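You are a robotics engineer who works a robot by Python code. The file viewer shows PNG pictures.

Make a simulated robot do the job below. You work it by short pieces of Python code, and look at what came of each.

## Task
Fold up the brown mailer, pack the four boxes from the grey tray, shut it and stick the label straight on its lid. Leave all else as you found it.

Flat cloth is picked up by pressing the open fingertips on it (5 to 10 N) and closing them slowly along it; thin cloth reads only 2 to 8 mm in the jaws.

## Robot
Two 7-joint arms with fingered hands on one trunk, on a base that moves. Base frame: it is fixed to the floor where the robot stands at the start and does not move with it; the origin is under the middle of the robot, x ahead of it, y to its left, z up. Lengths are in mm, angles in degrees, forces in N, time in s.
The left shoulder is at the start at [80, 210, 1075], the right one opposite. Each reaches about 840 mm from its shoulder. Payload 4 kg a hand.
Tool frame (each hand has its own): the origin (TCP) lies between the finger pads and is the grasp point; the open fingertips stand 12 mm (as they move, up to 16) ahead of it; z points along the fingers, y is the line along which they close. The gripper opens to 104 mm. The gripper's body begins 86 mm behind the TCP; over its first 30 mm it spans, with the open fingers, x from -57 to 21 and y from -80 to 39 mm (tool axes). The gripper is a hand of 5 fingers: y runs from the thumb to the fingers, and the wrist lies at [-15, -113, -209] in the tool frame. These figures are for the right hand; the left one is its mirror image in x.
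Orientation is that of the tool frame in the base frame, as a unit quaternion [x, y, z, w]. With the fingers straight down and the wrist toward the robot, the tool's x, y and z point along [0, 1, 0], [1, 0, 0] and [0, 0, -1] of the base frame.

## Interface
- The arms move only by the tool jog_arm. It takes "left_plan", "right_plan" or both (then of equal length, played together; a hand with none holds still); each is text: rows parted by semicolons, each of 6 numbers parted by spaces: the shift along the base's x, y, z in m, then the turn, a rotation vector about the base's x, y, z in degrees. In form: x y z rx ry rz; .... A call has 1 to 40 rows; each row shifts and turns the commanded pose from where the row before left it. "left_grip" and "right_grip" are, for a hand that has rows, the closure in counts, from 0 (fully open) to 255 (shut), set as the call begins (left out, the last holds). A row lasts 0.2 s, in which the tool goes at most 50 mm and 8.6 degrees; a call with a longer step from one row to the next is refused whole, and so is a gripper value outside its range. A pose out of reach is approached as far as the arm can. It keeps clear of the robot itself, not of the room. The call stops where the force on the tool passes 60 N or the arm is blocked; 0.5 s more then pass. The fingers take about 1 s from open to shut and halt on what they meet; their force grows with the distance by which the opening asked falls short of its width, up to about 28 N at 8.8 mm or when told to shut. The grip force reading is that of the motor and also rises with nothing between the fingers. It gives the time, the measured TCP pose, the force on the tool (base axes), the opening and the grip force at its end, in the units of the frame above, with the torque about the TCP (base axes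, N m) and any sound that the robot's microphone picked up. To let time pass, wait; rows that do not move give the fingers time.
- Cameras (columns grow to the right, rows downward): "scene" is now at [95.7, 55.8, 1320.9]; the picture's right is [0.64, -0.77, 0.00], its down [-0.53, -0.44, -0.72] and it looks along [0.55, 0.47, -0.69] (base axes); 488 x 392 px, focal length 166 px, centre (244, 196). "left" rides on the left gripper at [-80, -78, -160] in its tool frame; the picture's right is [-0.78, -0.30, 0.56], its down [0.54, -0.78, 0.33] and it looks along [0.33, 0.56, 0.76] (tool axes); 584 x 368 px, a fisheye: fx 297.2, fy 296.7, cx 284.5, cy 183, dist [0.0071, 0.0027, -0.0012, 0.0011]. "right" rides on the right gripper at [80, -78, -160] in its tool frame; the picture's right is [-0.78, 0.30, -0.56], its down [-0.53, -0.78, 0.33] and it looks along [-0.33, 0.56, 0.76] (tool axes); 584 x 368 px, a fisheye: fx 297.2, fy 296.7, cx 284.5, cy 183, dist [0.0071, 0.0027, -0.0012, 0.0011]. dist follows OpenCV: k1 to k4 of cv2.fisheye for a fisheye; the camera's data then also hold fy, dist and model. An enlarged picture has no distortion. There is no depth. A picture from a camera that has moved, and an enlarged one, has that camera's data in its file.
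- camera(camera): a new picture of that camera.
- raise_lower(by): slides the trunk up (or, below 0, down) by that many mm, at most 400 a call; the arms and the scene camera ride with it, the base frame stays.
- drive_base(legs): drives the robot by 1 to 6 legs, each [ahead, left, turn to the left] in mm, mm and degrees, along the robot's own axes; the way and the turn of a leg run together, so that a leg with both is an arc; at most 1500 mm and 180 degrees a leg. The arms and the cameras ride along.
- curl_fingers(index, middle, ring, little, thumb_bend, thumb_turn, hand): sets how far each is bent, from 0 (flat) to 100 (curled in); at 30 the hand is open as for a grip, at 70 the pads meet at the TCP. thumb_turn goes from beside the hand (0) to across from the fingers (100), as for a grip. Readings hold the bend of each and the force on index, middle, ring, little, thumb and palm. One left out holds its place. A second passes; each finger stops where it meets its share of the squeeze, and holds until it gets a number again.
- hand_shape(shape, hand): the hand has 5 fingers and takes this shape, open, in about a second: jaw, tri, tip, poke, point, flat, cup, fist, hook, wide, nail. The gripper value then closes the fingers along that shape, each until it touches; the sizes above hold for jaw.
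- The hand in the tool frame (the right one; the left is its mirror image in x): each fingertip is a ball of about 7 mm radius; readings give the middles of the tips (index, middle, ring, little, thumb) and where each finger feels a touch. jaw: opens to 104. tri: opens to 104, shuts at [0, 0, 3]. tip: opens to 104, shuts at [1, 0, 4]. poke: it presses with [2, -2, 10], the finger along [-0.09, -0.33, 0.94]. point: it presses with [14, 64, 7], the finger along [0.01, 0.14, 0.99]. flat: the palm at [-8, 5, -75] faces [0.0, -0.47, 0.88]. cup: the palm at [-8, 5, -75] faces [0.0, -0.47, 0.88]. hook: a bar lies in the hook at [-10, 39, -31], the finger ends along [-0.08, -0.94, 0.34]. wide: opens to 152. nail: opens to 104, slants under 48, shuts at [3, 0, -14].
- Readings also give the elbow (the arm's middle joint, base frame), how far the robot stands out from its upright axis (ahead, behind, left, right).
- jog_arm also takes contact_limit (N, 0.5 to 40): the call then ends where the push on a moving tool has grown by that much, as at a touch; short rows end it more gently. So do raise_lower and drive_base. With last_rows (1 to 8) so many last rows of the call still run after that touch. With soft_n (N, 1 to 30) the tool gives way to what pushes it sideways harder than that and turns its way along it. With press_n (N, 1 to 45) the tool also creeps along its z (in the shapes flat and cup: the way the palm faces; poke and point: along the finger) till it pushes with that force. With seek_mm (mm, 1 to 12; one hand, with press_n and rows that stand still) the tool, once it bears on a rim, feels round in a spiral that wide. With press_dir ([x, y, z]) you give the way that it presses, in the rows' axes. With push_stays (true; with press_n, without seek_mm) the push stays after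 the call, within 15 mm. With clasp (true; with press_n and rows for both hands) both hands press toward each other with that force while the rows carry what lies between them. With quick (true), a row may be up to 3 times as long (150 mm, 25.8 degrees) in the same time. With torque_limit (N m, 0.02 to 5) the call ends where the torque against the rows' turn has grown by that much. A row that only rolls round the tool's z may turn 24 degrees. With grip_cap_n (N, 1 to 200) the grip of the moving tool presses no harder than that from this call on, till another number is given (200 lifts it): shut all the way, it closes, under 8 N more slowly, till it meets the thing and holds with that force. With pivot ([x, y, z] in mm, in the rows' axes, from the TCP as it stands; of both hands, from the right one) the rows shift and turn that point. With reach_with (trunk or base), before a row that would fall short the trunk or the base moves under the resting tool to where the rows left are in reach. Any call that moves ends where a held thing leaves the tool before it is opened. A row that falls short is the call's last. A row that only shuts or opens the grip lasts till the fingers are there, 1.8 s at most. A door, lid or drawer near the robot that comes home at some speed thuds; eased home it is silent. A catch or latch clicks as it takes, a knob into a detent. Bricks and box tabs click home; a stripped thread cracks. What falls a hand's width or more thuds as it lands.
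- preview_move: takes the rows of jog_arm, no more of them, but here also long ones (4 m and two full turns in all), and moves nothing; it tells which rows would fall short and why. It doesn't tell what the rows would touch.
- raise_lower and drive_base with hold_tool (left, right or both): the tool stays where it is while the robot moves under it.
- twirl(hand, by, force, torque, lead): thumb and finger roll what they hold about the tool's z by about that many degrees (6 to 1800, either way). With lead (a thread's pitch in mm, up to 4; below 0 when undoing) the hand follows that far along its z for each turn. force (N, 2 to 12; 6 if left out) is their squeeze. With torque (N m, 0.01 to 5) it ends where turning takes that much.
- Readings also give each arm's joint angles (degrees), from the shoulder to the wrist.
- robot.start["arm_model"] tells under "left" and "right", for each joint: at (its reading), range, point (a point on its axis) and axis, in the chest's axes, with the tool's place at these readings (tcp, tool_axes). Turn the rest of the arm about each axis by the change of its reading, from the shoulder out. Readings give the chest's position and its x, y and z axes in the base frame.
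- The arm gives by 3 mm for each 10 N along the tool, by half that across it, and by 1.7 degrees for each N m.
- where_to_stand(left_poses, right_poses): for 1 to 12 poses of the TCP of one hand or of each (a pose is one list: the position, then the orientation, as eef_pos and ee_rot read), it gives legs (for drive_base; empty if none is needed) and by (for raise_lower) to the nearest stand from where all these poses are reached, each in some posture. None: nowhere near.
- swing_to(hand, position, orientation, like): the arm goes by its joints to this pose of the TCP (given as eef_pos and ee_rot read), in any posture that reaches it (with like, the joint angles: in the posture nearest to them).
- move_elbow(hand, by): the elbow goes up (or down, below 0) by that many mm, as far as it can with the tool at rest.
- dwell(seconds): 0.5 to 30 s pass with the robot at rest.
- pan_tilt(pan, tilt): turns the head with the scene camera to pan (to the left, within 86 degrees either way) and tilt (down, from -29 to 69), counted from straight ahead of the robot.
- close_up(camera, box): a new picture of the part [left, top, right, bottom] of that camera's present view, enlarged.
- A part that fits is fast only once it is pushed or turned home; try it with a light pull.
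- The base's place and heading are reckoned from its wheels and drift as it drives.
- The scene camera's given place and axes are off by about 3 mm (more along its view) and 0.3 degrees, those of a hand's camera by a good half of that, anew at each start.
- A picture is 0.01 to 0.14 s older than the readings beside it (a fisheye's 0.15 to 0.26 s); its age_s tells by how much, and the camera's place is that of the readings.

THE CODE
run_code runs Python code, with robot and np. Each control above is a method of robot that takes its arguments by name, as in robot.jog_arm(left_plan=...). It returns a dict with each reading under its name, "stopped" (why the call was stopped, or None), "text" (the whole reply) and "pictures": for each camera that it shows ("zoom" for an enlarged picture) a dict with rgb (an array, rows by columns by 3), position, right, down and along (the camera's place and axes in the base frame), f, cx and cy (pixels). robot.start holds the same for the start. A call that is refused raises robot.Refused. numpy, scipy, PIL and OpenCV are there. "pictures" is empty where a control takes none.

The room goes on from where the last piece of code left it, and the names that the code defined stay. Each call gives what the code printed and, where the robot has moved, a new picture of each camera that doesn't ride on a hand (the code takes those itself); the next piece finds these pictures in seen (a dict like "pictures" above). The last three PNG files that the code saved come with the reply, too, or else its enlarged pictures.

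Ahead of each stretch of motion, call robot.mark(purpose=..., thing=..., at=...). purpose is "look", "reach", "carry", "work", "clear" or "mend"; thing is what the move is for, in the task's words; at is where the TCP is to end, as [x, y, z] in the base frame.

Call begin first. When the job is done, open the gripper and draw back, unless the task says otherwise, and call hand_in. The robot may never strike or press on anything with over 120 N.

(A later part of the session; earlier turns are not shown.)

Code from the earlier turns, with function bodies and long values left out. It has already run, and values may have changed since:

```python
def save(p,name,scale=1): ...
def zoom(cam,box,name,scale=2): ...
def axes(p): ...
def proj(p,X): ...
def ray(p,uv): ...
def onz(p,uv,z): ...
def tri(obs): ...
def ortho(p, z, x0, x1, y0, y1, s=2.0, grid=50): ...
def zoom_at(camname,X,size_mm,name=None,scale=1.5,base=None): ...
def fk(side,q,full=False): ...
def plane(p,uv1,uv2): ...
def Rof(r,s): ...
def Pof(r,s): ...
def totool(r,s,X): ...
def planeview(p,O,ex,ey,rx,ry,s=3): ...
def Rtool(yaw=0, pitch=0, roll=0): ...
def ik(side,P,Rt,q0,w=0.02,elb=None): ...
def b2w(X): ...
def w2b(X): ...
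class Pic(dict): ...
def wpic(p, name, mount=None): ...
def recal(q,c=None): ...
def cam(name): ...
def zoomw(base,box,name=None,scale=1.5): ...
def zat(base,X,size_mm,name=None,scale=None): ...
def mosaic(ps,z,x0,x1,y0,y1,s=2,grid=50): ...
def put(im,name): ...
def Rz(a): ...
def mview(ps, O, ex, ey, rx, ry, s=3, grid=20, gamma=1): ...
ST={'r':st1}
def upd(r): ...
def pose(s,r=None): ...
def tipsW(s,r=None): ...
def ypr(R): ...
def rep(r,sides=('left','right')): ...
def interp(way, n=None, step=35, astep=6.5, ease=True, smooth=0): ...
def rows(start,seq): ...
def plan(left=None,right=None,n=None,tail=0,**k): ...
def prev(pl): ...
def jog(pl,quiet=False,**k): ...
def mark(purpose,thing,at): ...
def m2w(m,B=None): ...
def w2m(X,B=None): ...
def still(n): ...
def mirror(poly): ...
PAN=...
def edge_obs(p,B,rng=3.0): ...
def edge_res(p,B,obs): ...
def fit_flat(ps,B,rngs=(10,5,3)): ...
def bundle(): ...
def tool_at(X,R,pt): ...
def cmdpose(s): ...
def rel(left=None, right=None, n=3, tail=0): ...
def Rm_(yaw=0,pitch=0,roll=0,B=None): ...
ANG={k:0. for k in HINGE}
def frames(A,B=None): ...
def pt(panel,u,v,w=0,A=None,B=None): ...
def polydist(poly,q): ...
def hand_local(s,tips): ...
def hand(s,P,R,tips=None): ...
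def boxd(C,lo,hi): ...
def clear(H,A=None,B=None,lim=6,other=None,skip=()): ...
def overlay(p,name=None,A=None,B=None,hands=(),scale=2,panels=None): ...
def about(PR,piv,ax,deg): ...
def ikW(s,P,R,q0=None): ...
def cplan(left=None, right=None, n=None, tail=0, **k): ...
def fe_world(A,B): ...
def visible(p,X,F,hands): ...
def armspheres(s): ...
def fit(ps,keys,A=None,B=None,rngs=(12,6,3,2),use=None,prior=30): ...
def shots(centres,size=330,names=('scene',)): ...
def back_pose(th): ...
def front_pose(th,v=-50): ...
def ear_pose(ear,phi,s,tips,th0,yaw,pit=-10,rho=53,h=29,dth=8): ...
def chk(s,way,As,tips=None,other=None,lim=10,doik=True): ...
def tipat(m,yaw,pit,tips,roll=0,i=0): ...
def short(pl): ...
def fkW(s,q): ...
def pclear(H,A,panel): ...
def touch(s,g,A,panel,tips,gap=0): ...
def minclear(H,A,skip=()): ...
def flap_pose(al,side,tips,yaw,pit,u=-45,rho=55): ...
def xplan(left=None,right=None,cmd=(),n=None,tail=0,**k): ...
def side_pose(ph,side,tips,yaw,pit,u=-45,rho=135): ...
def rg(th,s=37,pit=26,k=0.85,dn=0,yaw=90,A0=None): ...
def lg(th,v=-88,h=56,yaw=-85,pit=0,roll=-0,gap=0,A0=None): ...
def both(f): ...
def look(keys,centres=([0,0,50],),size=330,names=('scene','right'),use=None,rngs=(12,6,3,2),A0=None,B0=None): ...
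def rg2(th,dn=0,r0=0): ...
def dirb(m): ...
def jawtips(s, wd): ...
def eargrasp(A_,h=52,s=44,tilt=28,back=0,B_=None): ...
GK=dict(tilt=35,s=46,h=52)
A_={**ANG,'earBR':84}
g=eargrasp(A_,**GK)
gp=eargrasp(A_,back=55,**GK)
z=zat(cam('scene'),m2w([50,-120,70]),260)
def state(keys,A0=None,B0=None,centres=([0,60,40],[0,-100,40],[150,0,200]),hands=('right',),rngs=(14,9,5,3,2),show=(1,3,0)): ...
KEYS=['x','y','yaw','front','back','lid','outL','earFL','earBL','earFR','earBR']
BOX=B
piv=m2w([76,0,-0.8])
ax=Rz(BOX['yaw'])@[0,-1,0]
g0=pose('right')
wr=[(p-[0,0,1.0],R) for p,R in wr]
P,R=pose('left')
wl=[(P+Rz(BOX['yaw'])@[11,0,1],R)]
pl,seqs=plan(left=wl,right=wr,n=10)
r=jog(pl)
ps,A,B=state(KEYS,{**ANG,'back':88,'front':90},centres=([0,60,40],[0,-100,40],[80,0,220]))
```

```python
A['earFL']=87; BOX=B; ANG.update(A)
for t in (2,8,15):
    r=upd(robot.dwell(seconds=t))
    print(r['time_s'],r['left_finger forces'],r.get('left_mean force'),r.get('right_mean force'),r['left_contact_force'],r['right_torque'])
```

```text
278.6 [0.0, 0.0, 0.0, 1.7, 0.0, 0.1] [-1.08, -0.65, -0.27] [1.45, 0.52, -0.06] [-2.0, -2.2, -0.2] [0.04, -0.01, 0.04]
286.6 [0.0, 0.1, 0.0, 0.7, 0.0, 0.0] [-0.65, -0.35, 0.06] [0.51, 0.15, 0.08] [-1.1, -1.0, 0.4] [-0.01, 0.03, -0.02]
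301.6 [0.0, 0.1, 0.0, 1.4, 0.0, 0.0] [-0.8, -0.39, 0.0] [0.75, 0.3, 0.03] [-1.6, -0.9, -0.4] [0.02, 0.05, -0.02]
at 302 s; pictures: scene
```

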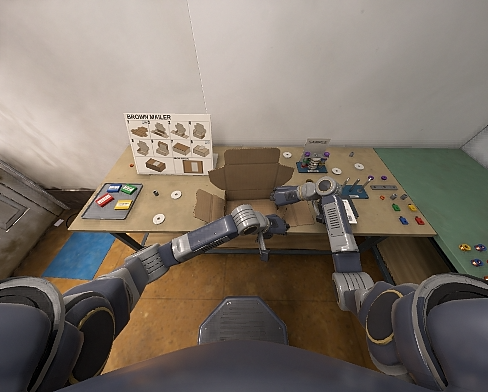

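```python
T46=jawtips('left',46); print(T46.round(0).tolist())
def rollg(v,w,pit,u=0,T=None,s='left'):
    T=T46 if T is None else T
    sv=1 if s=='left' else -1
    R=Rm_(-90*sv,pit,0); c=np.array([0,T[1][1],T[1][2]])
    return tool_at(m2w([u,sv*v,w-0.8]),R,c)
RP=[(262,95,30,-6,44,0),(215,108,30,-5,55,0),(180,127,30,-4,70,0),(140,136,30,-2,85,0),(105.5,139,30,0,92,15),(80.4,122,31,2,92,45),(73,101,32,3,92,70),(75,86,32,3,92,90),(67.3,61,12,2,92,120),(70.8,47.8,0,0,92,135)]
Hr=hand('right',*pose('right'))
for v,w,pit,u,ph,al in RP:
    A_={**ANG,'outL':ph,'spL':al/2,'inL':al/2,'back':87,'front':85,'earFL':90,'earBL':90}
    g=rollg(v,w,pit,u); q,e,er,el=ikW('left',*g,None)
    print(ph,al,np.round(w2m(g[0])),'thumb',np.round(w2m(g[0]+g[1]@T46[4])),np.round(q).astype(int),round(e),clear(hand('left',*g,T46),A_,lim=14,other=Hr))
P,R=pose('left')
wl=[(P+Rz(BOX['yaw'])@[-18,10,45],R),(m2w([-135,60,140]),Rm_(-85,8,4)),(m2w([-70,220,165]),Rm_(-88,20,0)),(m2w([-15,300,135]),Rm_(-90,28,0)),rollg(*RP[0][:4])]
piv=m2w([76,0,-0.8]); ax=Rz(BOX['yaw'])@[0,-1,0]
wr=[about(cmdpose('right'),piv,ax,-5.5)]
pl,seqs=xplan(left=wl,right=wr,cmd=('right',),smooth=1,step=36)
print(len(seqs['left']),[clear(hand('left',*x,jawtips('left',70)),lim=14,other=Hr) for x in seqs['left']])
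print(short(pl))
```

```text
[[-6.0, 30.0, 7.0], [11.0, 30.0, 7.0], [28.0, 31.0, 3.0], [42.0, 31.0, -12.0], [0.0, -31.0, 5.0]]
44 0 [ -6. 292.  85.] thumb [ -6. 316.  65.] [ 62  48 -65  62 109 -92 -93] 0 
55 0 [ -5. 245.  98.] thumb [ -5. 269.  78.] [ 59  45 -64  68 107 -87 -87] 0 inL:middle -4;
70 0 [ -4. 210. 117.] thumb [ -4. 234.  97.] [ 56  45 -63  73 105 -84 -81] 0 inL:middle -3;
85 0 [ -2. 170. 126.] thumb [ -2. 194. 106.] [ 51  44 -61  76 103 -81 -76] 0 inL:middle -4;
92 15 [ -0. 135. 129.] thumb [  0. 159. 109.] [ 46  43 -59  77 100 -77 -73] 0 inL:middle_tip 0;
92 45 [  2. 110. 111.] thumb [  2. 133.  91.] [ 42  40 -57  75  98 -75 -75] 0 inL:middle_tip 0;
92 70 [  3. 102.  90.] thumb [  3. 125.  69.] [ 40  38 -56  71  98 -74 -79] 0 earFL:thumb_tip 9; earBL:thumb_tip 6; outL:thumb_tip 1; spL:thumb_tip 2; inL:index_tip -0;
92 90 [  3. 104.  75.] thumb [  3. 127.  54.] [ 40  37 -56  69  98 -74 -82] 0 earFL:thumb_tip 9; earBL:thumb_tip 5; outL:thumb_tip 3; inL:index_tip -0;
92 120 [ 2. 98. 60.] thumb [  2. 127.  49.] [ 37  46 -67  75  85 -70 -63] 0 earFL:thumb_tip 8; earBL:thumb_tip 5; outL:thumb_tip 2; inL:index_tip -0;
92 135 [ -0. 101.  54.] thumb [  0. 132.  48.] [ 33  53 -73  76  78 -70 -52] 0 earFL:thumb_tip 10; earBL:thumb_tip 10; outL:thumb_tip 7; inL:index_tip -0;
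19 ['front:little_tip 7;', '', '', '', '', '', '', '', '', '', '', '', '', '', '', '', '', '', '']
every row is in reach
at 304 s; pictures: scene
```

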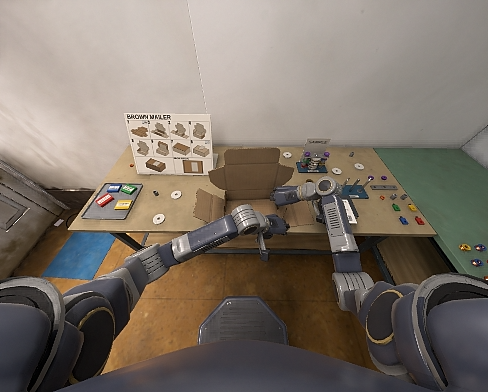

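```python
mark('reach','left side wall of the mailer',wl[-1][0])
r=jog(pl,left_grip=130)
print(np.round(r['left_fingertips']).tolist())
ps,A,B=state(KEYS,{**ANG,'back':87,'front':85},centres=([0,90,40],[0,-100,40],[80,0,220]),hands=('right','left'),show=(0,3,4))
```

```text
t 308.7 stopped: None
  left P [470.9 241.  865.7] ypr [-83.6  30.   -0.1] F [ 0.2  0.4 -0.5] T [-0.02  0.01 -0.01] w 50.5 ff [0.0, 0.0, 0.0, 0.0, 0.1, 0.1] q [ 58.  43. -53.  62. 100. -97. -92.] elb [169. 383. 966.]
  right P [ 554.9 -157.   836.2] ypr [103.2  -0.4 -31.3] F [-0.2 -0.4  0. ] T [0.03 0.04 0.  ] w 0.0 ff [19.0, 5.4, 1.7, 0.0, 25.8, 0.0] q [  36.   34.  -38.   77.   63.  -82. -109.] elb [ 198. -309.  936.]
   right_touch : [[5.4, -0.2, 3.8], [-9.5, -2.3, 4.0], [-28.2, -2.8, -1.5], None, [0.5, -5.0, 3.1]]
   left joints allow a turn about the tool's z of : [90.0, -240.0]
   right joints allow a turn about the tool's z of : [90.0, -190.0]
[[-6.0, 33.0, 4.0], [11.0, 33.0, 4.0], [28.0, 33.0, -1.0], [44.0, 35.0, -11.0], [-1.0, -33.0, 3.0]]
fit: c [513.9 -39.4 782. ] yaw 1.99 {'front': 77.9, 'back': 84.3, 'lid': -2.2, 'outL': 44.1, 'earFL': 89.9, 'earBL': 80.2, 'earFR': 59.5, 'earBR': 82.8} med 0.46 {'front': 65, 'tuck': 88, 'dustL': 55, 'earFL': 42, 'earBL': 52, 'outL': 36, 'inL': 48, 'base': 82, 'dustR': 46, 'earFR': 62, 'earBR': 34, 'outR': 36, 'inR': 26}
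L inL:middle 12; | R lid:little_tip 11; dustR:little_tip 10; earBR:index_tip -5;
at 309 s; pictures: scene, a.png, b.png, c.png
```

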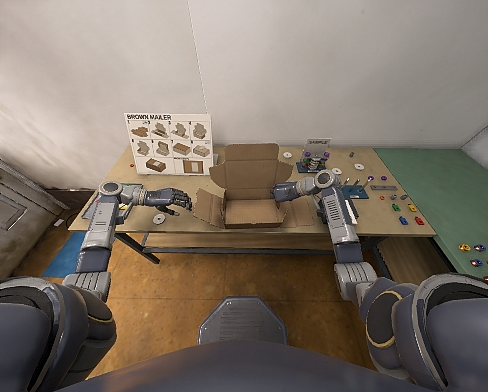

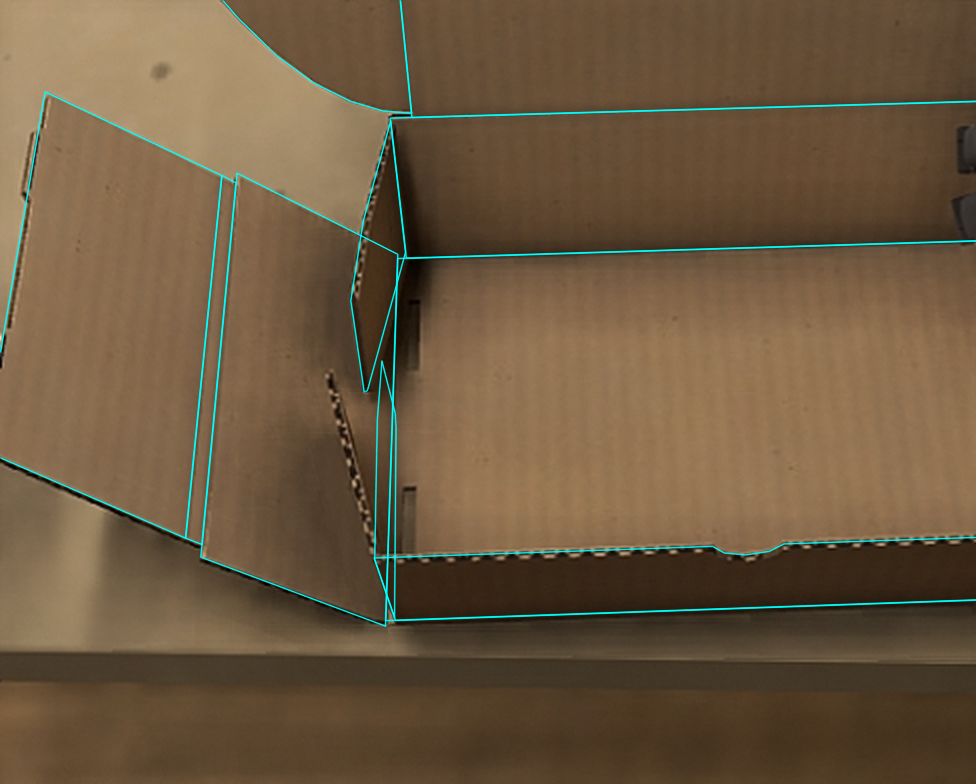

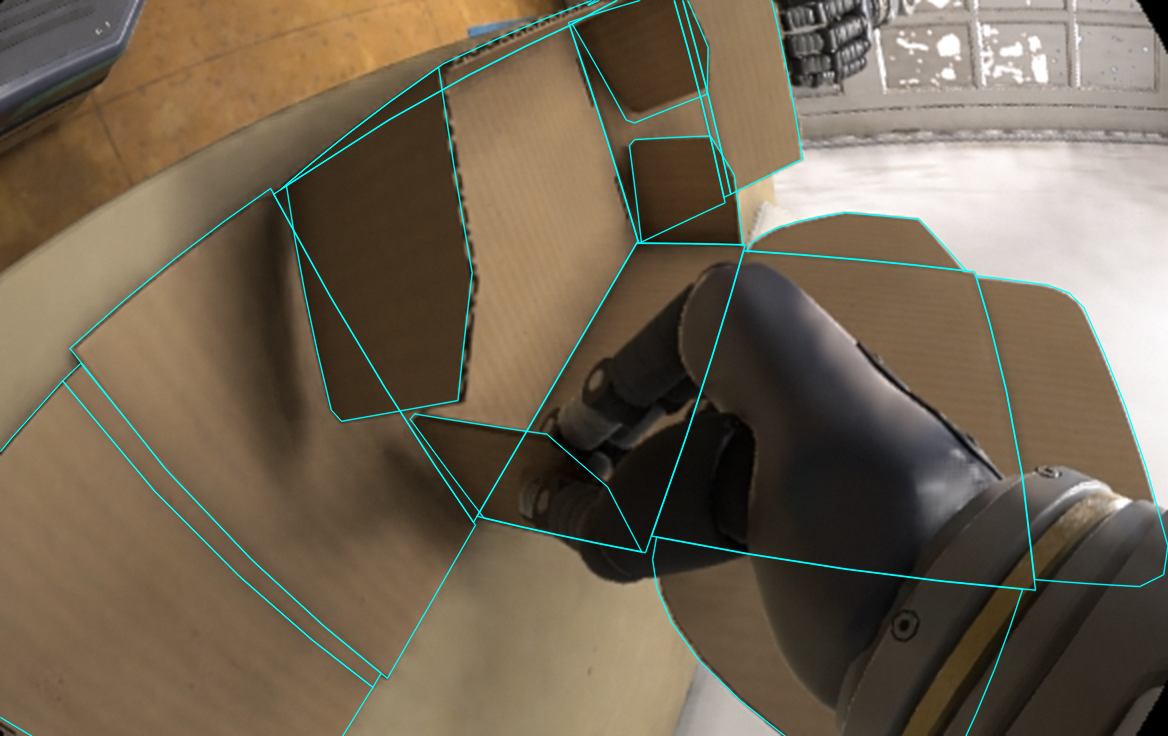

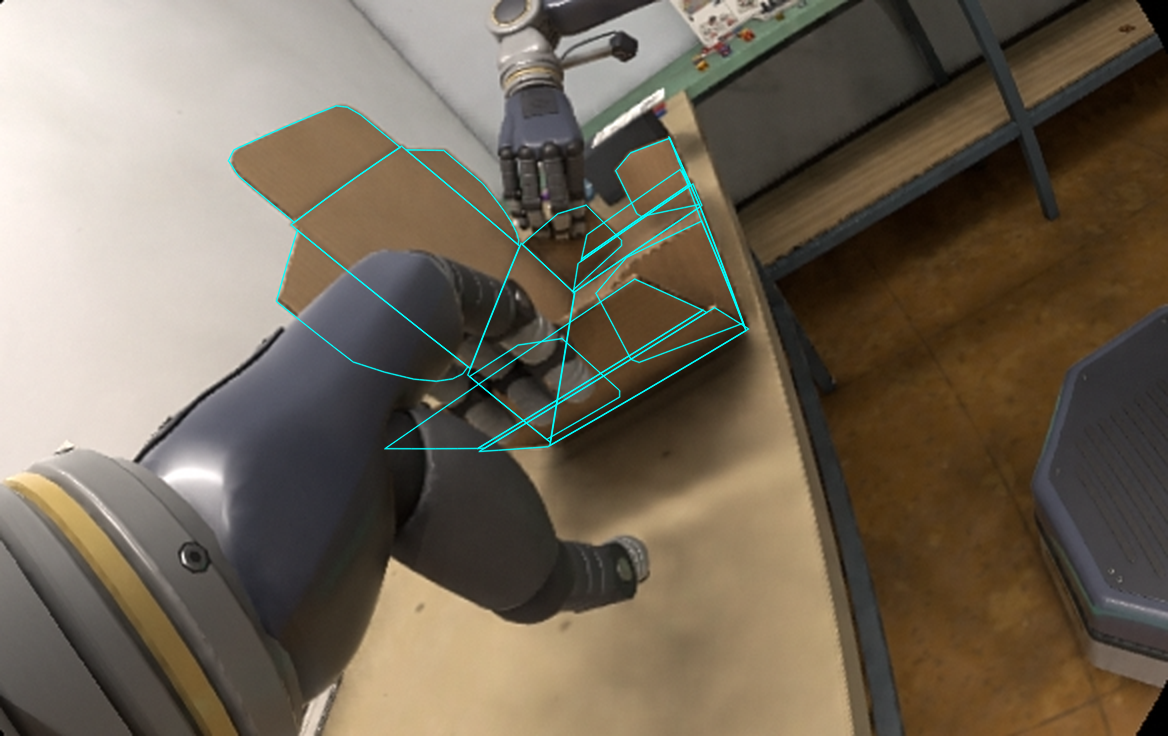

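```python
A['earFL']=79; BOX=B; ANG.update(A)
TL=np.array([[-6,33,4],[11,33,4],[28,33,-1],[44,35,-11],[-1,-33,3.]])
RP=[(220,108,30,-3,55,0),(184,127,30,-3,70,0),(144,136,30,-2,85,0),(107,139,30,0,92,15),(80.4,123,31,2,92,45),(72,104,33,3,92,66)]
way=[rollg(v,w,pit,u,TL) for v,w,pit,u,ph,al in RP]
pl,seqs=plan(left=way,smooth=1,step=17)
print(len(seqs['left']),short(pl))
mark('work','left side wall of the mailer',way[-1][0])
r=jog(pl)
KEYS2=['x','y','yaw','front','back','lid','outL','spL','inL','earFR','earBR']
ps,A,B=state(KEYS2,{**ANG,'outL':91,'spL':33,'inL':33,'earFL':90,'earBL':90},centres=([0,90,40],[0,-100,40],[80,0,220]),hands=('right','left'),show=(0,3,4))
```

```text
17 every row is in reach
t 312.6 stopped: None
  left P [511.9  60.2 872.7] ypr [-88.   33.3  -0.1] F [-0.7  0.1  3.6] T [-0.16 -0.05 -0.02] w 51.3 ff [0.0, 3.5, 0.0, 0.0, 0.1, 0.0] q [ 36.  42. -54.  63. 102. -79. -85.] elb [227. 334. 963.]
   left_touch : [None, [9.4, 34.0, 11.7], None, None, None]
   right_touch : [[6.4, -1.1, 4.2], [-9.3, -1.7, 3.4], [-27.5, -4.3, -0.4], None, [0.4, -5.4, 3.0]]
   left joints allow a turn about the tool's z of : [100.0, -230.0]
fit: c [513.9 -41.9 782. ] yaw 1.98 {'front': 73.9, 'back': 86.7, 'lid': -5.3, 'outL': 90.4, 'spL': 45.3, 'inL': 22.8, 'earFR': 61.5, 'earBR': 85.2} med 0.57 {'front': 74, 'tuck': 87, 'dustL': 31, 'earFL': 38, 'earBL': 19, 'outL': 32, 'inL': 70, 'base': 48, 'dustR': 41, 'earFR': 55, 'earBR': 23, 'outR': 27, 'inR': 23}
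L earBL:thumb_tip 9; outL:thumb_tip 2; spL:thumb_tip 2; inL:index_tip 2; | R back:little_tip 12; lid:little_tip 8; dustR:little_tip 8; earBR:index_tip -4;
at 313 s; pictures: scene, a.png, b.png, c.png
```

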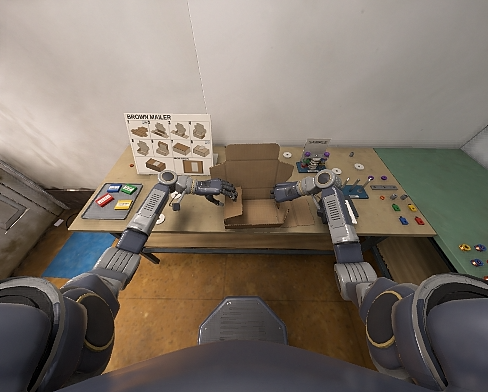

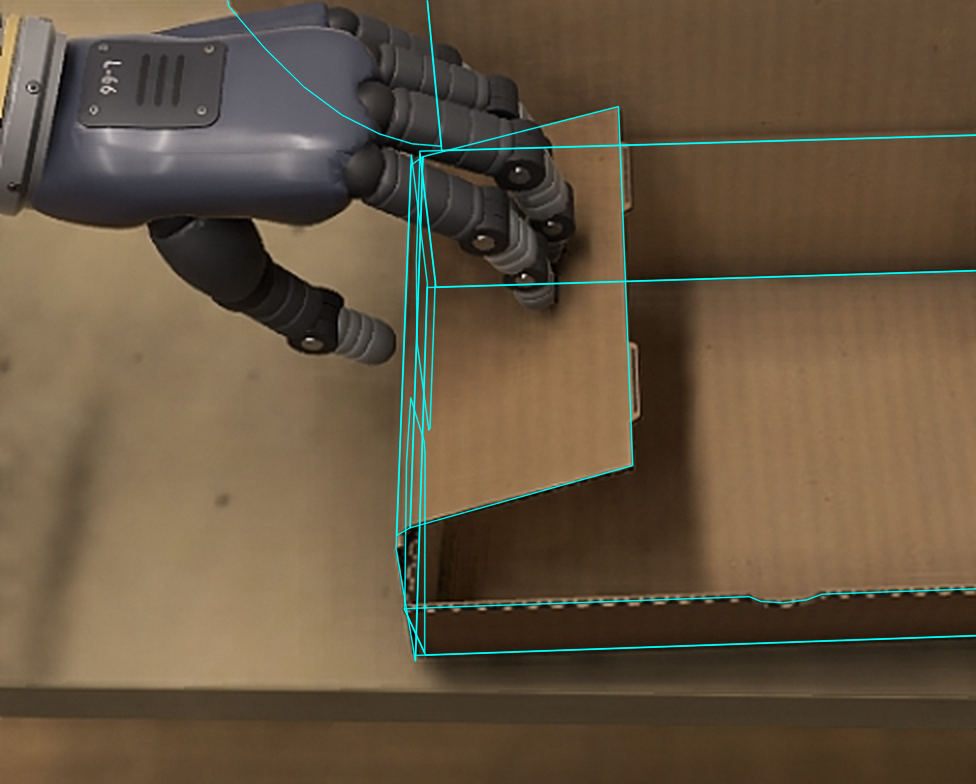

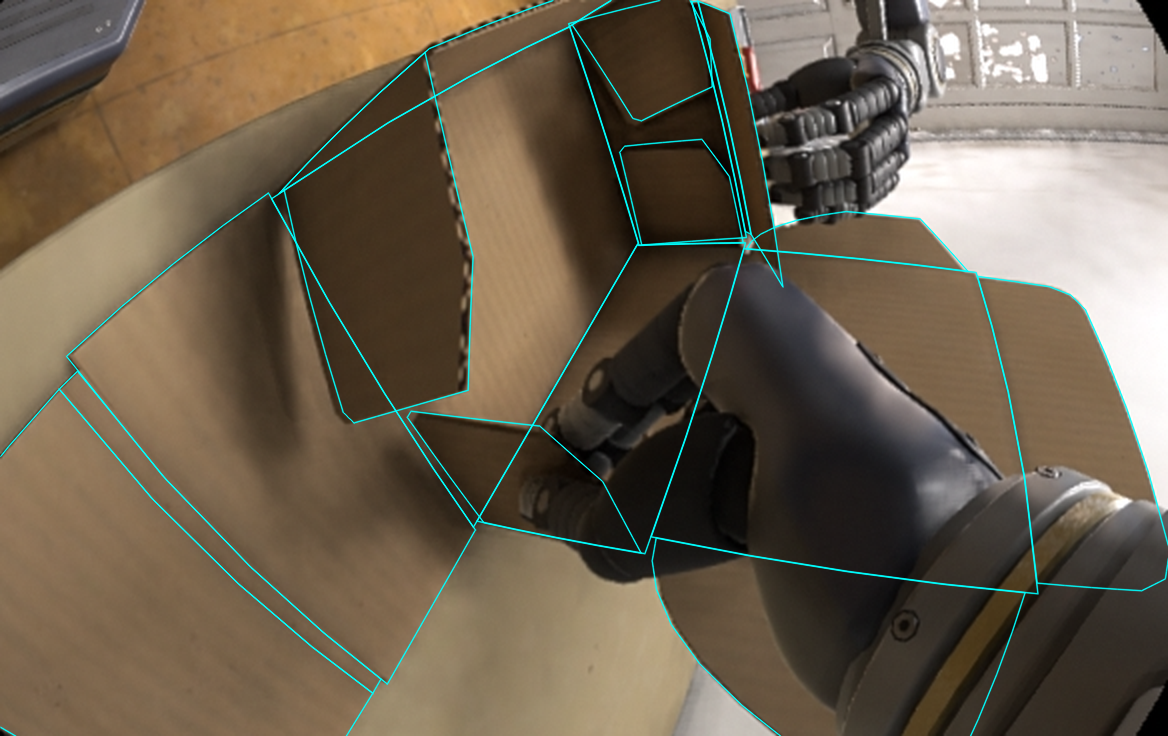

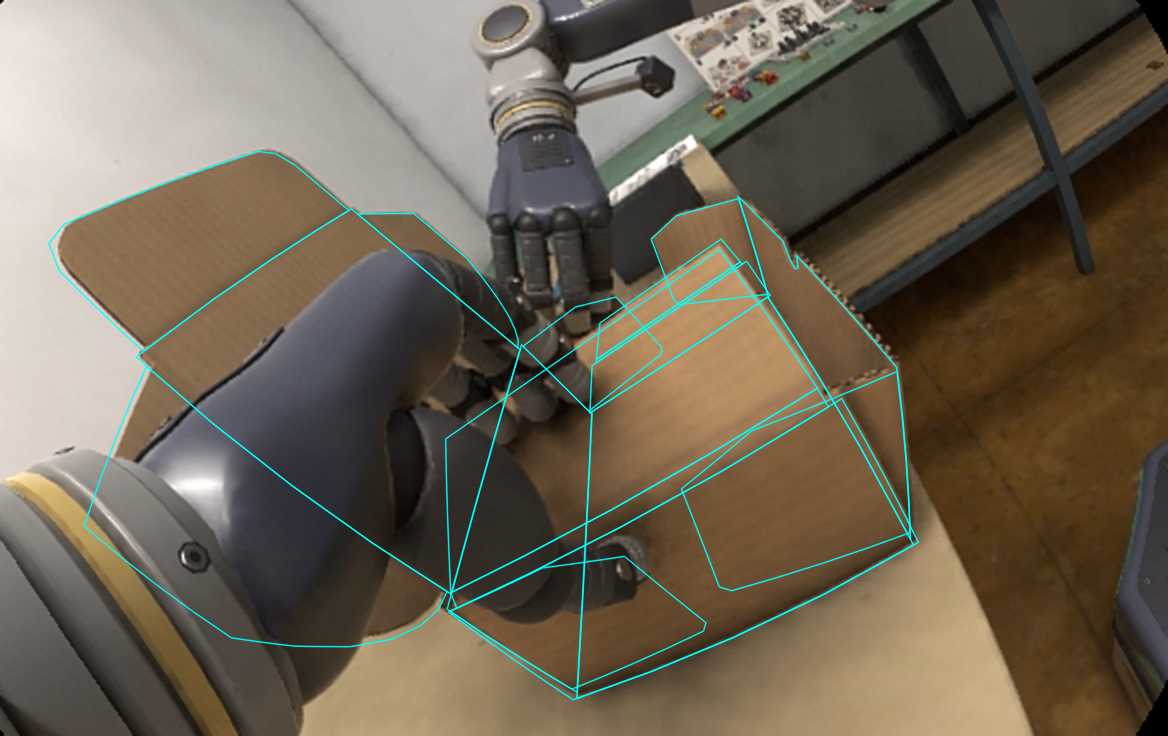

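```python
BOX=B; ANG.update(A)
RP=[(70.5,86,33,4,92,90),(67,73,27,4,92,105),(65.5,61,19,3,92,120)]
way=[rollg(v,w,pit,u,TL) for v,w,pit,u,ph,al in RP]
for g in way: print(np.round(w2m(g[0]+g[1]@TL[4])))
pl,seqs=cplan(left=way,smooth=1,n=9)
mark('work','left side wall of the mailer',way[-1][0])
r=jog(pl,contact_limit=7)
P,R=pose('left'); print('tips m',np.round([w2m(P+R@np.array(t)) for t in r['left_fingertips']]).tolist())
tp=w2m(P+R@np.array(r['left_fingertips'][1])); al=90+np.degrees(np.arctan2(79-tp[2],111-tp[1]))+np.degrees(8.2/np.hypot(79-tp[2],111-tp[1])); print(al)
ps,A,B=state(KEYS2,{**ANG,'outL':91,'spL':al/2,'inL':al/2},centres=([0,90,40],[0,-100,40],[80,0,220]),hands=('right','left'),show=(0,3,4))
```

```text
[  3. 126.  50.]
[  3. 126.  43.]
[  2. 128.  40.]
t 314.4 stopped: stopped in row 5 (left hand): the force on the tool changed by as much as was asked; the commanded pose now lies on the row's line, as far along as the tool got
  left P [513.9  56.9 855.2] ypr [-88.1  32.3  -0.8] F [-0.2  2.1  4.8] T [-0.05 -0.06  0.  ] w 49.7 ff [0.0, 3.4, 0.0, 0.0, 0.7, 0.0] q [ 34.  42. -54.  61. 102. -78. -86.] elb [231. 331. 962.]
   left_touch : [None, [13.8, 29.9, 12.0], None, None, [0.3, -28.1, 7.0]]
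   right_touch : [[5.9, -0.9, 3.9], [-9.0, -3.0, 2.3], [-26.7, -3.2, -1.3], None, [-0.2, -5.6, 3.4]]
   left joints allow a turn about the tool's z of : [90.0, -240.0]
   stopped in row 5 (left hand) : the force on the tool changed by as much as was asked; the commanded pose now lies on the row's line, as far along as the tool got
tips m [[-2.0, 69.0, 87.0], [14.0, 71.0, 86.0], [32.0, 71.0, 91.0], [47.0, 75.0, 101.0], [4.0, 126.0, 53.0]]
91.45413795728612
fit: c [513.9 -41.8 782. ] yaw 2.03 {'front': 74.5, 'back': 86.8, 'lid': -5.4, 'outL': 90.5, 'spL': 28.0, 'inL': 63.9, 'earFR': 59.9, 'earBR': 85.2} med 0.48 {'front': 75, 'tuck': 87, 'dustL': 28, 'earFL': 27, 'earBL': 12, 'outL': 26, 'inL': 67, 'base': 48, 'dustR': 44, 'earFR': 65, 'earBR': 27, 'outR': 27, 'inR': 23}
L earBL:thumb_tip 3; outL:thumb_tip -1; inL:middle_tip 0; | R back:little_tip 12; lid:little_tip 8; dustR:little_tip 8; earBR:index_tip -4;
at 314 s; pictures: scene, a.png, b.png, c.png
```

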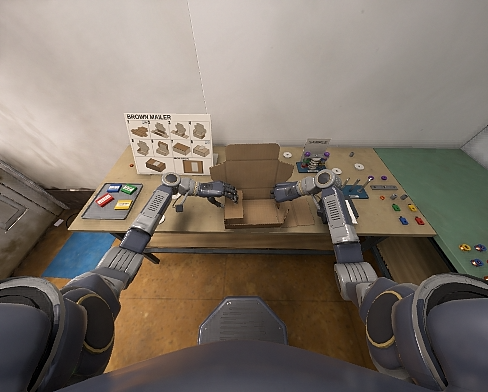

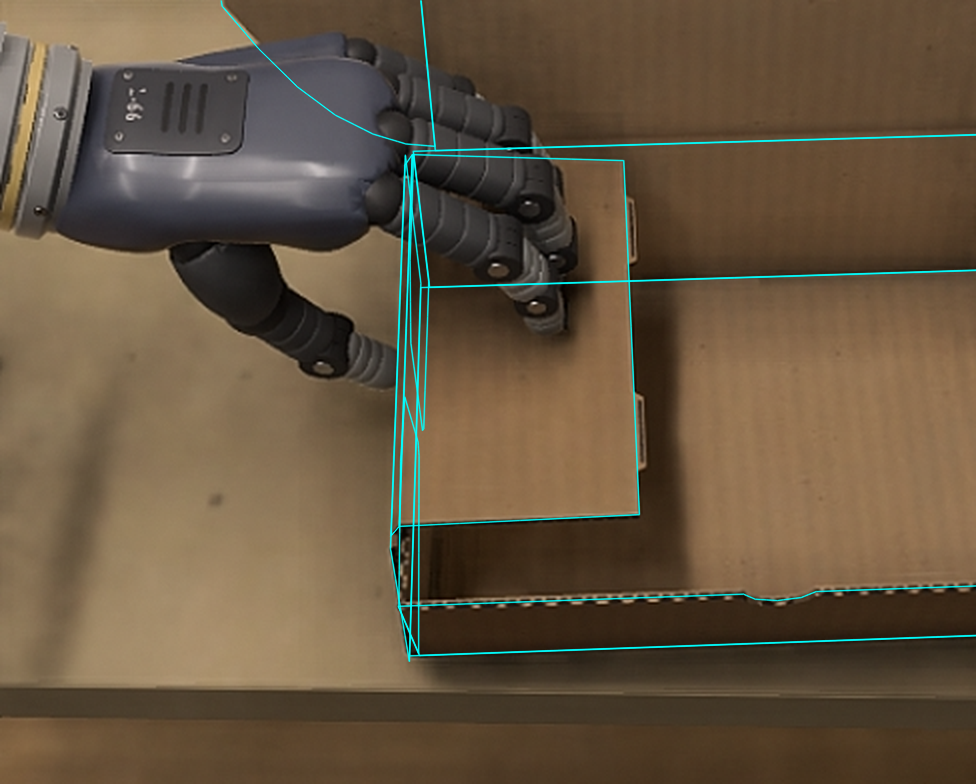

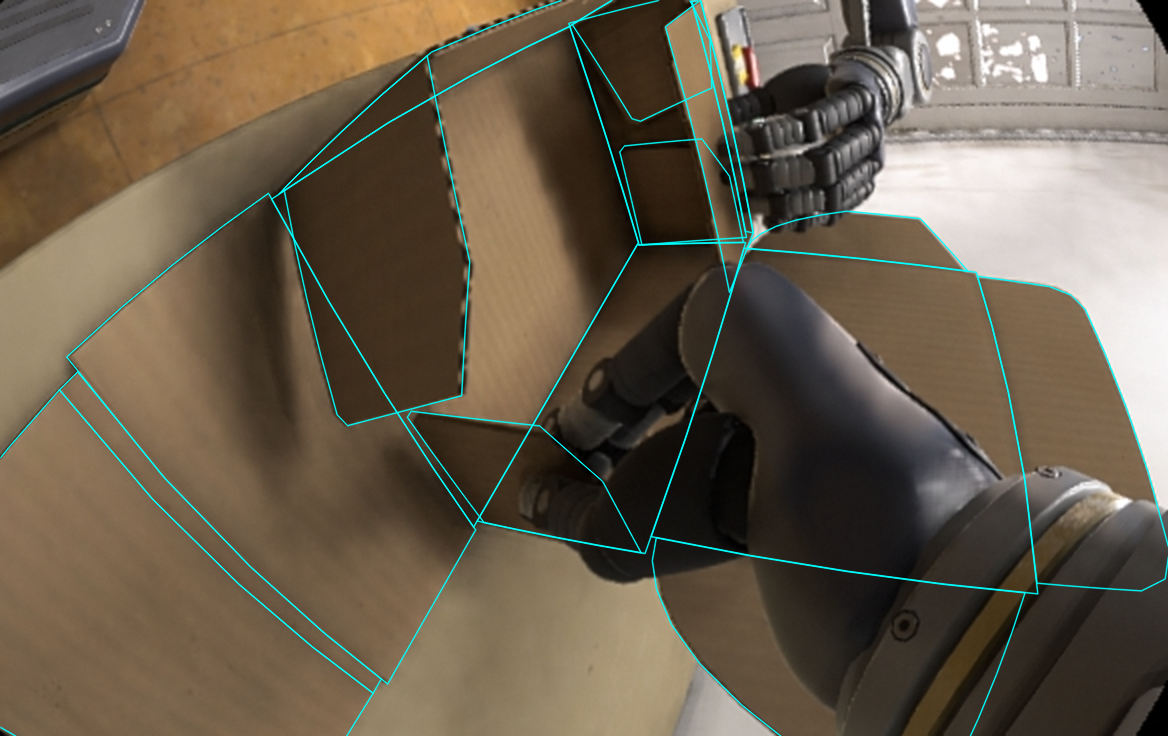

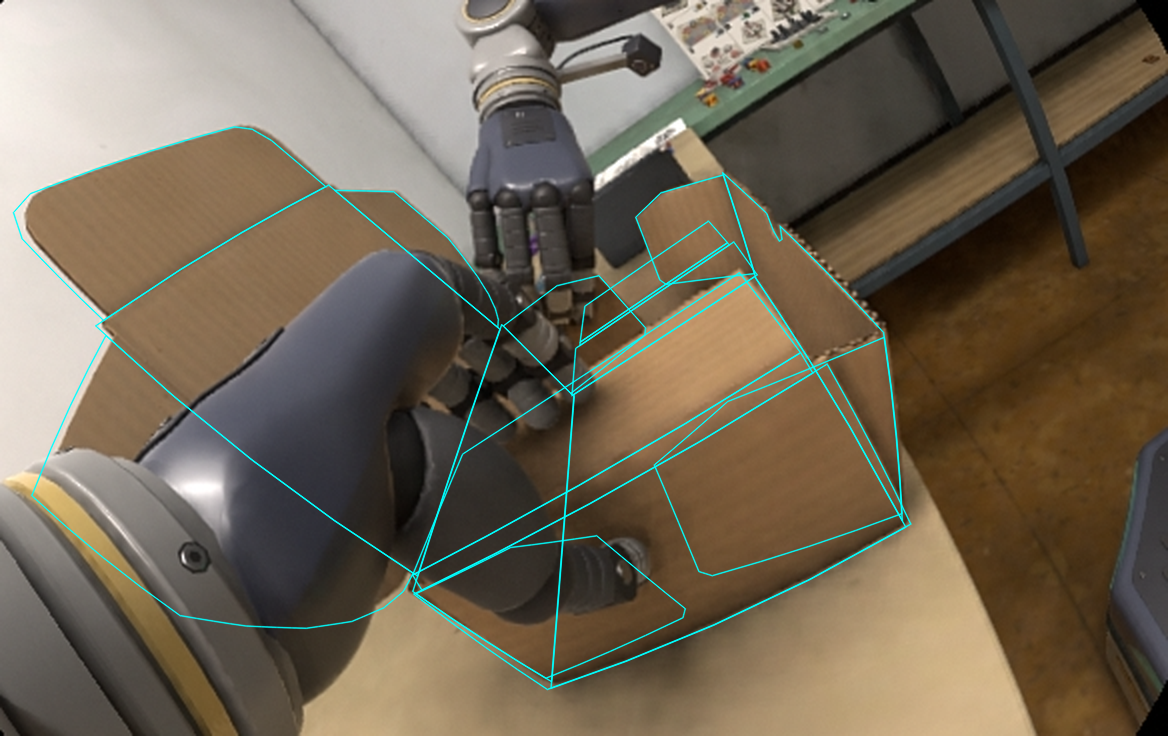

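```python
BOX=B; ANG.update(A)
def flapA(al,**k): return {**ANG,'outL':90.7,'spL':al/2,'inL':al/2,'earFL':90,'earBL':90,**k}
def tipclear(g,A_,T,panels=('inL','spL'),idx=(0,1,2,3)):
    C=np.array([g[0]+g[1]@T[i] for i in idx]); d=[]
    for k in panels:
        R,t=frames(A_)[k]; q=(C-t)@R; d.append(np.hypot(polydist(PAN[k],q[:,:2]),q[:,2])-7.3-0.8)
    return np.min(d,0)
def thg(tu,tv,psi,pit,al,roll=0,gap=0,T=None,**k):
    T=TL if T is None else T
    A_=flapA(al,**k); R=Rm_(psi,pit,roll); w=140.
    for _ in range(60):
        g=tool_at(m2w([tu,tv,w]),R,T[4]); c=tipclear(g,A_,T).min()-gap
        if c<0.05: break
        w-=c*0.9
    return g,A_
Hr=hand('right',*pose('right'))
def show(lst):
    q=np.array(ST['r']['left_joint angles']); out=[]
    for a,k in lst:
        g,A_=thg(*a,**k); q,e,er,el=ikW('left',*g,q); out.append(g)
        print(a,'th w %.0f'%w2m(g[0]+g[1]@TL[4])[2],'idx',np.round(w2m(g[0]+g[1]@TL[0])),'ring',np.round(w2m(g[0]+g[1]@TL[2])),np.round(tipclear(g,A_,TL)),np.round(q).astype(int),round(e),clear(hand('left',*g,TL),A_,lim=6,other=Hr,skip=('inL',)))
    return out
L1=[((-2,134,-88,16,76),{}),((-45,136,-72,4,72),{}),((-88,118,-48,3,72),{}),((-111,98,-32,12,72),{}),((-109,94,-30,26,80),{})]
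L2=[((-98,93,-30,24,86),dict(front=80)),((-86,92,-30,22,92),dict(front=90)),((-86,92,-30,14,116),dict(front=90))]
w1=show(L1); w2=show(L2)
pl,seqs=plan(left=w1+w2,smooth=1,step=16); print(len(seqs['left']),short(pl))
```

```text
(-2, 134, -88, 16, 76) th w 80 idx [-5. 70. 98.] ring [ 29.  73. 102.] [ 0.  0.  5. 15.] [ 37  49 -64  73  91 -74 -68] 0 
(-45, 136, -72, 4, 72) th w 97 idx [-29.  72. 101.] ring [  3.  83. 106.] [ 0.  2.  8. 19.] [ 44  52 -76  93  72 -67 -32] 0 
(-88, 118, -48, 3, 72) th w 100 idx [-48.  66. 103.] ring [-22.  89. 108.] [ 0.  3. 12. 24.] [ 48  45 -83 109  44 -69   6] 0 
(-111, 98, -32, 12, 72) th w 92 idx [-59.  59. 105.] ring [-42.  89. 109.] [ 0.  4. 13. 27.] [ 60  23 -93 119  13 -68  15] 0 
(-109, 94, -30, 26, 80) th w 68 idx [-60.  60.  96.] ring [-45.  90. 100.] [ 0.  2.  9. 22.] [  65   47 -124  118  -15  -45   64] 0 front:thumb_tip 5;
(-98, 93, -30, 24, 86) th w 64 idx [-48.  58.  90.] ring [-33.  89.  95.] [ 0.  1.  6. 17.] [ 44 -18 -52 116  14 -49 -32] 0 front:thumb_tip 2;
(-86, 92, -30, 22, 92) th w 61 idx [-35.  57.  85.] ring [-20.  87.  89.] [ 1.  0.  4. 13.] [ 38 -10 -51 114  11 -51 -22] 0 front:thumb_tip 1;
(-86, 92, -30, 14, 116) th w 54 idx [-33.  56.  69.] ring [-17.  86.  73.] [9. 3. 0. 3.] [ 34   0 -54 111   7 -60  -8] 0 front:thumb_tip 1; spL:little_tip 5;
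23 every row is in reach
at 314 s; pictures: scene
```

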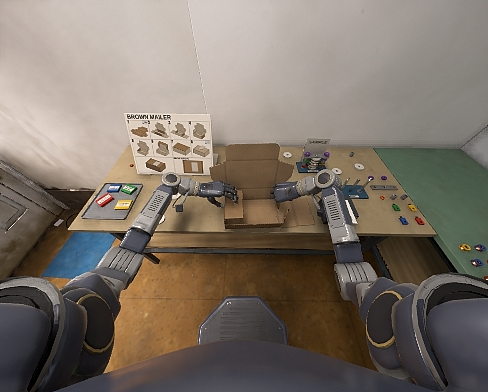

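```python
L1=[((-2,133,-88,17,78),{}),((-45,135,-72,5,73),{}),((-88,118,-50,3,72),{}),((-111,100,-35,11,72),{}),((-109,97,-34,25,80),{})]
w1=show(L1)
pl,seqs=cplan(left=w1,smooth=1,step=16); print(len(seqs['left']),short(pl))
mark('reach','front wall of the mailer',w1[-1][0])
r=jog(pl)
ps,A,B=state(KEYS2,flapA(80),centres=([0,90,40],[0,-100,40],[80,0,220]),hands=('right','left'),show=(0,3,4))
```

```text
(-2, 133, -88, 17, 78) th w 78 idx [-5. 69. 96.] ring [ 29.  72. 101.] [ 0.  0.  5. 15.] [ 37  48 -63  72  91 -74 -69] 0 
(-45, 135, -72, 5, 73) th w 95 idx [-29.  71. 100.] ring [  3.  82. 105.] [ 0.  1.  8. 19.] [ 44  50 -75  93  72 -67 -33] 0 
(-88, 118, -50, 3, 72) th w 101 idx [-49.  64. 103.] ring [-24.  86. 108.] [ 0.  3. 11. 24.] [ 48  45 -83 109  46 -68   3] 0 
(-111, 100, -35, 11, 72) th w 93 idx [-61.  59. 105.] ring [-42.  87. 110.] [ 0.  4. 13. 27.] [ 58  24 -90 119  18 -69  11] 0 
(-109, 97, -34, 25, 80) th w 69 idx [-62.  59.  96.] ring [-45.  89. 101.] [ 0.  2.  9. 21.] [  68   47 -122  118   -7  -40   54] 0 front:thumb_tip 4;
19 every row is in reach
t 319.2 stopped: None
  left P [428.4  36.4 868. ] ypr [-31.8  24.3   0.1] F [0.6 0.6 0.9] T [-0.04 -0.01  0.01] w 51.9 ff [0.9, 0.0, 0.0, 0.0, 0.1, 0.0] q [  89.   26. -124.  118.    7.  -42.   16.] elb [ 68. 348. 928.]
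   left_touch : [[-9.6, 34.8, 10.9], None, None, None, None]
   right_touch : [[7.1, -0.7, 3.7], [-9.9, -1.7, 3.1], [-26.8, -2.7, -0.2], None, [-0.4, -5.2, 2.9]]
   left joints allow a turn about the tool's z of : [50.0, -170.0]
fit: c [513.1 -41.2 782. ] yaw 2.26 {'front': 74.7, 'back': 84.8, 'lid': -2.6, 'outL': 90.8, 'spL': -32.9, 'inL': 114.8, 'earFR': 61.0, 'earBR': 83.7} med 0.43 {'front': 68, 'tuck': 73, 'dustL': 55, 'earFL': 13, 'earBL': 21, 'outL': 8, 'inL': 65, 'base': 50, 'dustR': 26, 'earFR': 58, 'earBR': 36, 'outR': 37, 'inR': 44}
L front:thumb_tip 1; earFL:thumb_tip 11; inL:index_tip 0; | R lid:little_tip 11; dustR:little_tip 10; earBR:index_tip -4;
at 319 s; pictures: scene, a.png, b.png, c.png
```

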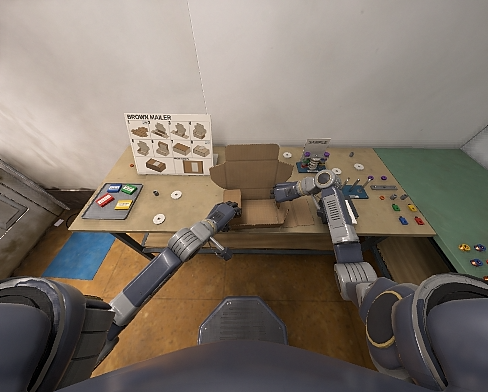

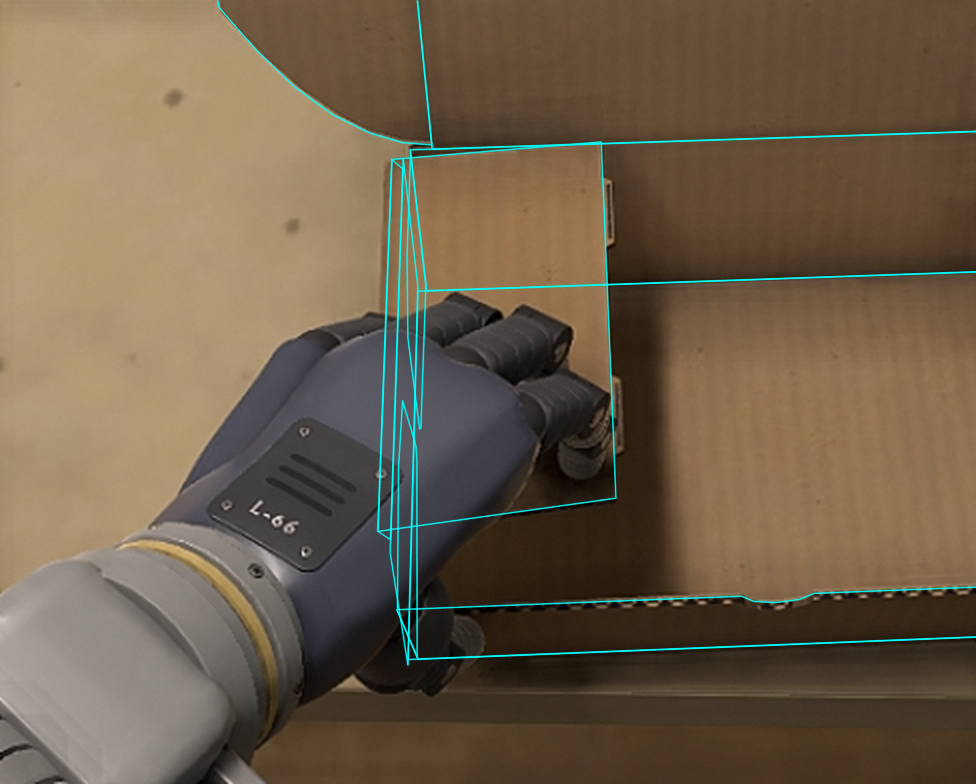

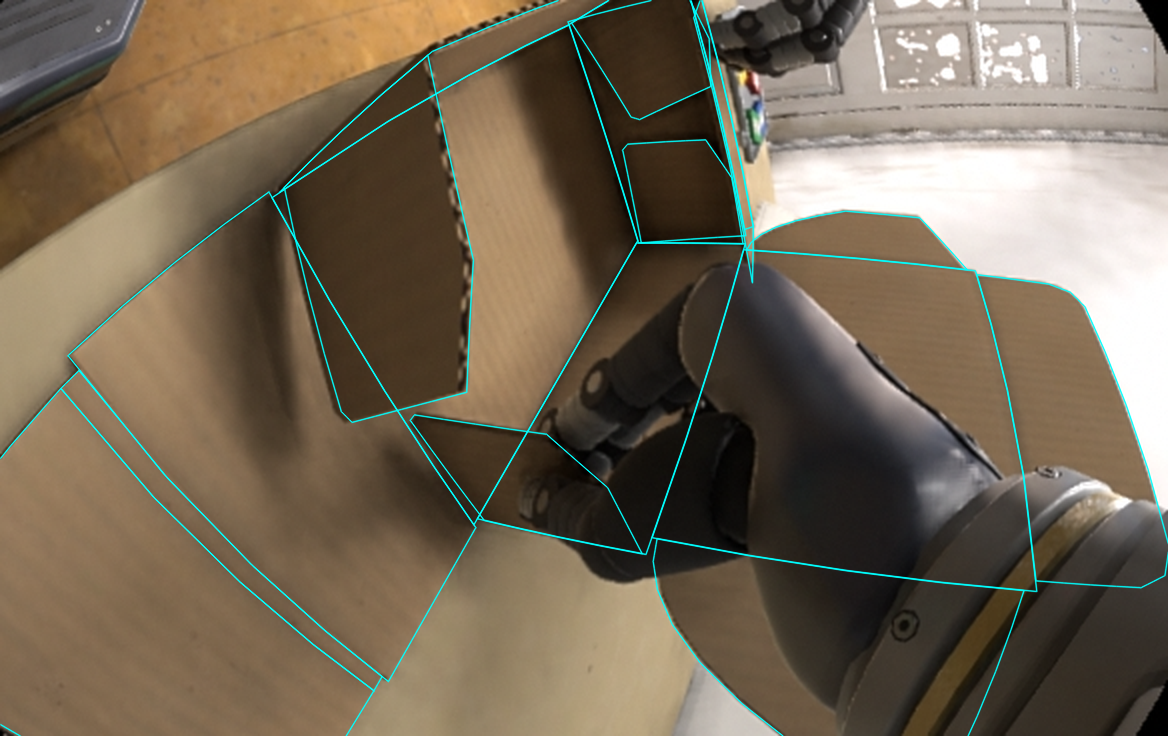

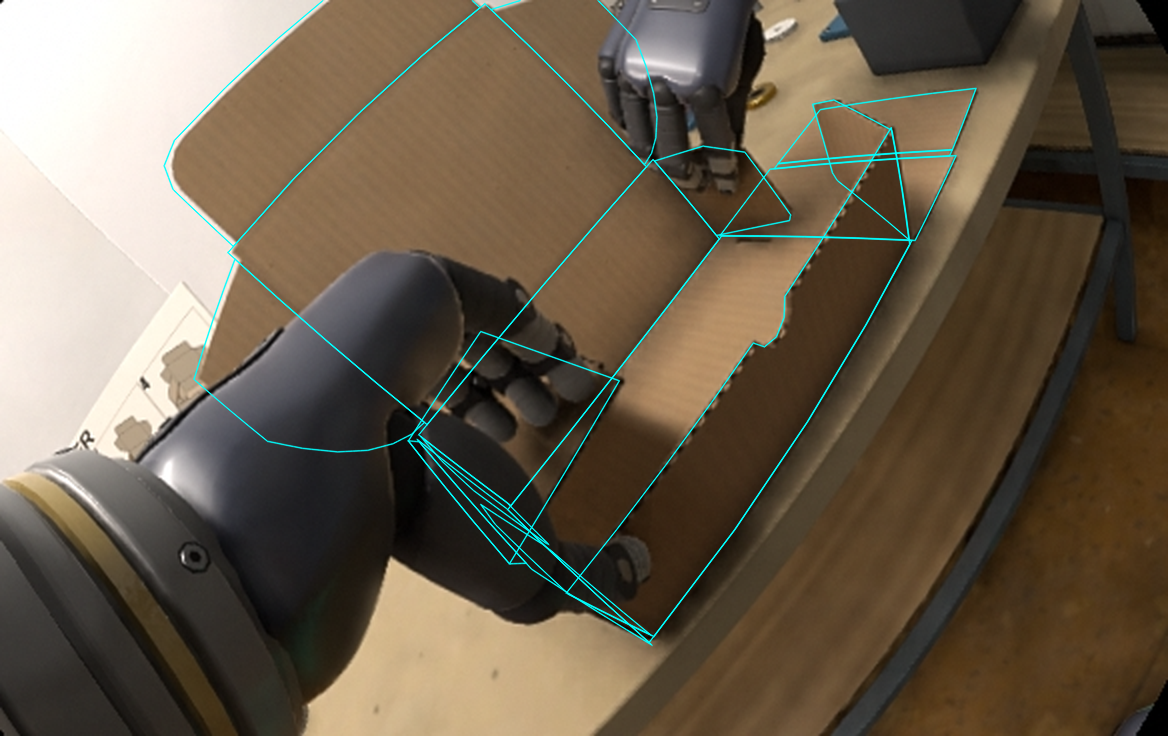

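```python
BOX=B; ANG.update({k:A[k] for k in('front','back','lid','earFR','earBR')})
w1=show([((-102,94,-35,26,93),dict(front=78))])
pl,seqs=cplan(left=w1,n=4)
mark('work','front wall and left side wall of the mailer',w1[-1][0])
r=jog(pl)
T32=np.array([[-6,24,4.5],[11,24,4.5],[28,24.5,-0.5],[43.5,26,-11],[-1,-24,3.]])
g,A_=thg(-86,88,-41,30,99,T=T32,front=90)
print(np.round([w2m(g[0]+g[1]@t) for t in T32]).tolist(),np.round(tipclear(g,A_,T32)),clear(hand('left',*g,T32),A_,lim=6))
pl,seqs=cplan(left=[g],n=4)
r=jog(pl,left_grip=176)
P,R=pose('left'); print(np.round(r['left_fingertips']).tolist(),'tips m',np.round([w2m(P+R@np.array(t)) for t in r['left_fingertips']]).tolist())
KEYS3=['x','y','yaw','front','back','lid','outL','inL','earFR','earBR']
ps,A,B=state(KEYS3,flapA(99,front=86),centres=([0,90,40],[0,-100,40],[80,0,220]),hands=('right','left'),show=(0,3,4))
```

```text
(-102, 94, -35, 26, 93) th w 56 idx [-56.  56.  84.] ring [-38.  85.  88.] [ 1.  0.  4. 12.] [  68   46 -123  115  -10  -36   55] 0 front:thumb_tip 5;
t 320.2 stopped: None
  left P [430.5  32.7 855.9] ypr [-33.7  26.8  -0.5] F [-1.2 -0.3  4.1] T [-0.03 -0.13 -0.05] w 50.5 ff [0.0, 3.8, 0.1, 0.0, 0.5, 0.0] q [  89.   28. -125.  115.    9.  -35.   16.] elb [ 68. 359. 938.]
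   left_touch : [None, [14.3, 33.2, 11.6], None, None, [4.6, -27.8, 4.0]]
   right_touch : [[6.5, -0.6, 4.0], [-9.4, -2.4, 2.7], [-26.9, -3.5, -0.6], None, [0.2, -5.9, 3.6]]
   left joints allow a turn about the tool's z of : [310.0, -170.0]
[[-57.0, 56.0, 79.0], [-46.0, 69.0, 79.0], [-37.0, 83.0, 84.0], [-29.0, 98.0, 94.0], [-86.0, 88.0, 56.0]] [2. 0. 2. 9.] front:thumb_tip 1; inL:middle_tip 0;
t 321.5 stopped: None
  left P [439.1  32.1 852.8] ypr [-39.3  30.1  -0.3] F [-2.3  0.8  1.9] T [ 0.04 -0.08  0.03] w 38.9 ff [0.0, 0.1, 2.2, 0.0, 1.0, 0.0] q [  83.   34. -122.  111.   17.  -25.   12.] elb [ 83. 390. 954.]
   left_touch : [None, None, [31.0, 21.9, 8.1], None, [3.2, -24.2, 4.8]]
   right_touch : [[6.5, -1.3, 3.7], [-11.1, -2.8, 3.5], [-26.8, -4.5, -1.3], None, [0.0, -4.8, 2.4]]
   left joints allow a turn about the tool's z of : [300.0, -180.0]
[[-7.0, 21.0, 4.0], [11.0, 27.0, 4.0], [27.0, 24.0, 0.0], [42.0, 24.0, -12.0], [-1.0, -29.0, 2.0]] tips m [[-60.0, 58.0, 78.0], [-45.0, 68.0, 81.0], [-37.0, 83.0, 82.0], [-32.0, 98.0, 93.0], [-90.0, 91.0, 54.0]]
fit: c [514.3 -41.4 782. ] yaw 1.97 {'front': 84.9, 'back': 85.1, 'lid': -2.8, 'outL': 86.6, 'inL': 52.6, 'earFR': 60.4, 'earBR': 84.2} med 0.44 {'front': 77, 'tuck': 77, 'dustL': 56, 'earFL': 11, 'earBL': 13, 'outL': 4, 'inL': 71, 'base': 42, 'dustR': 37, 'earFR': 46, 'earBR': 30, 'outR': 36, 'inR': 44}
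L front:thumb_tip 2; inL:index_tip 0; | R lid:little_tip 11; dustR:little_tip 10; earBR:index_tip -4;
at 321 s; pictures: scene, a.png, b.png, c.png
```

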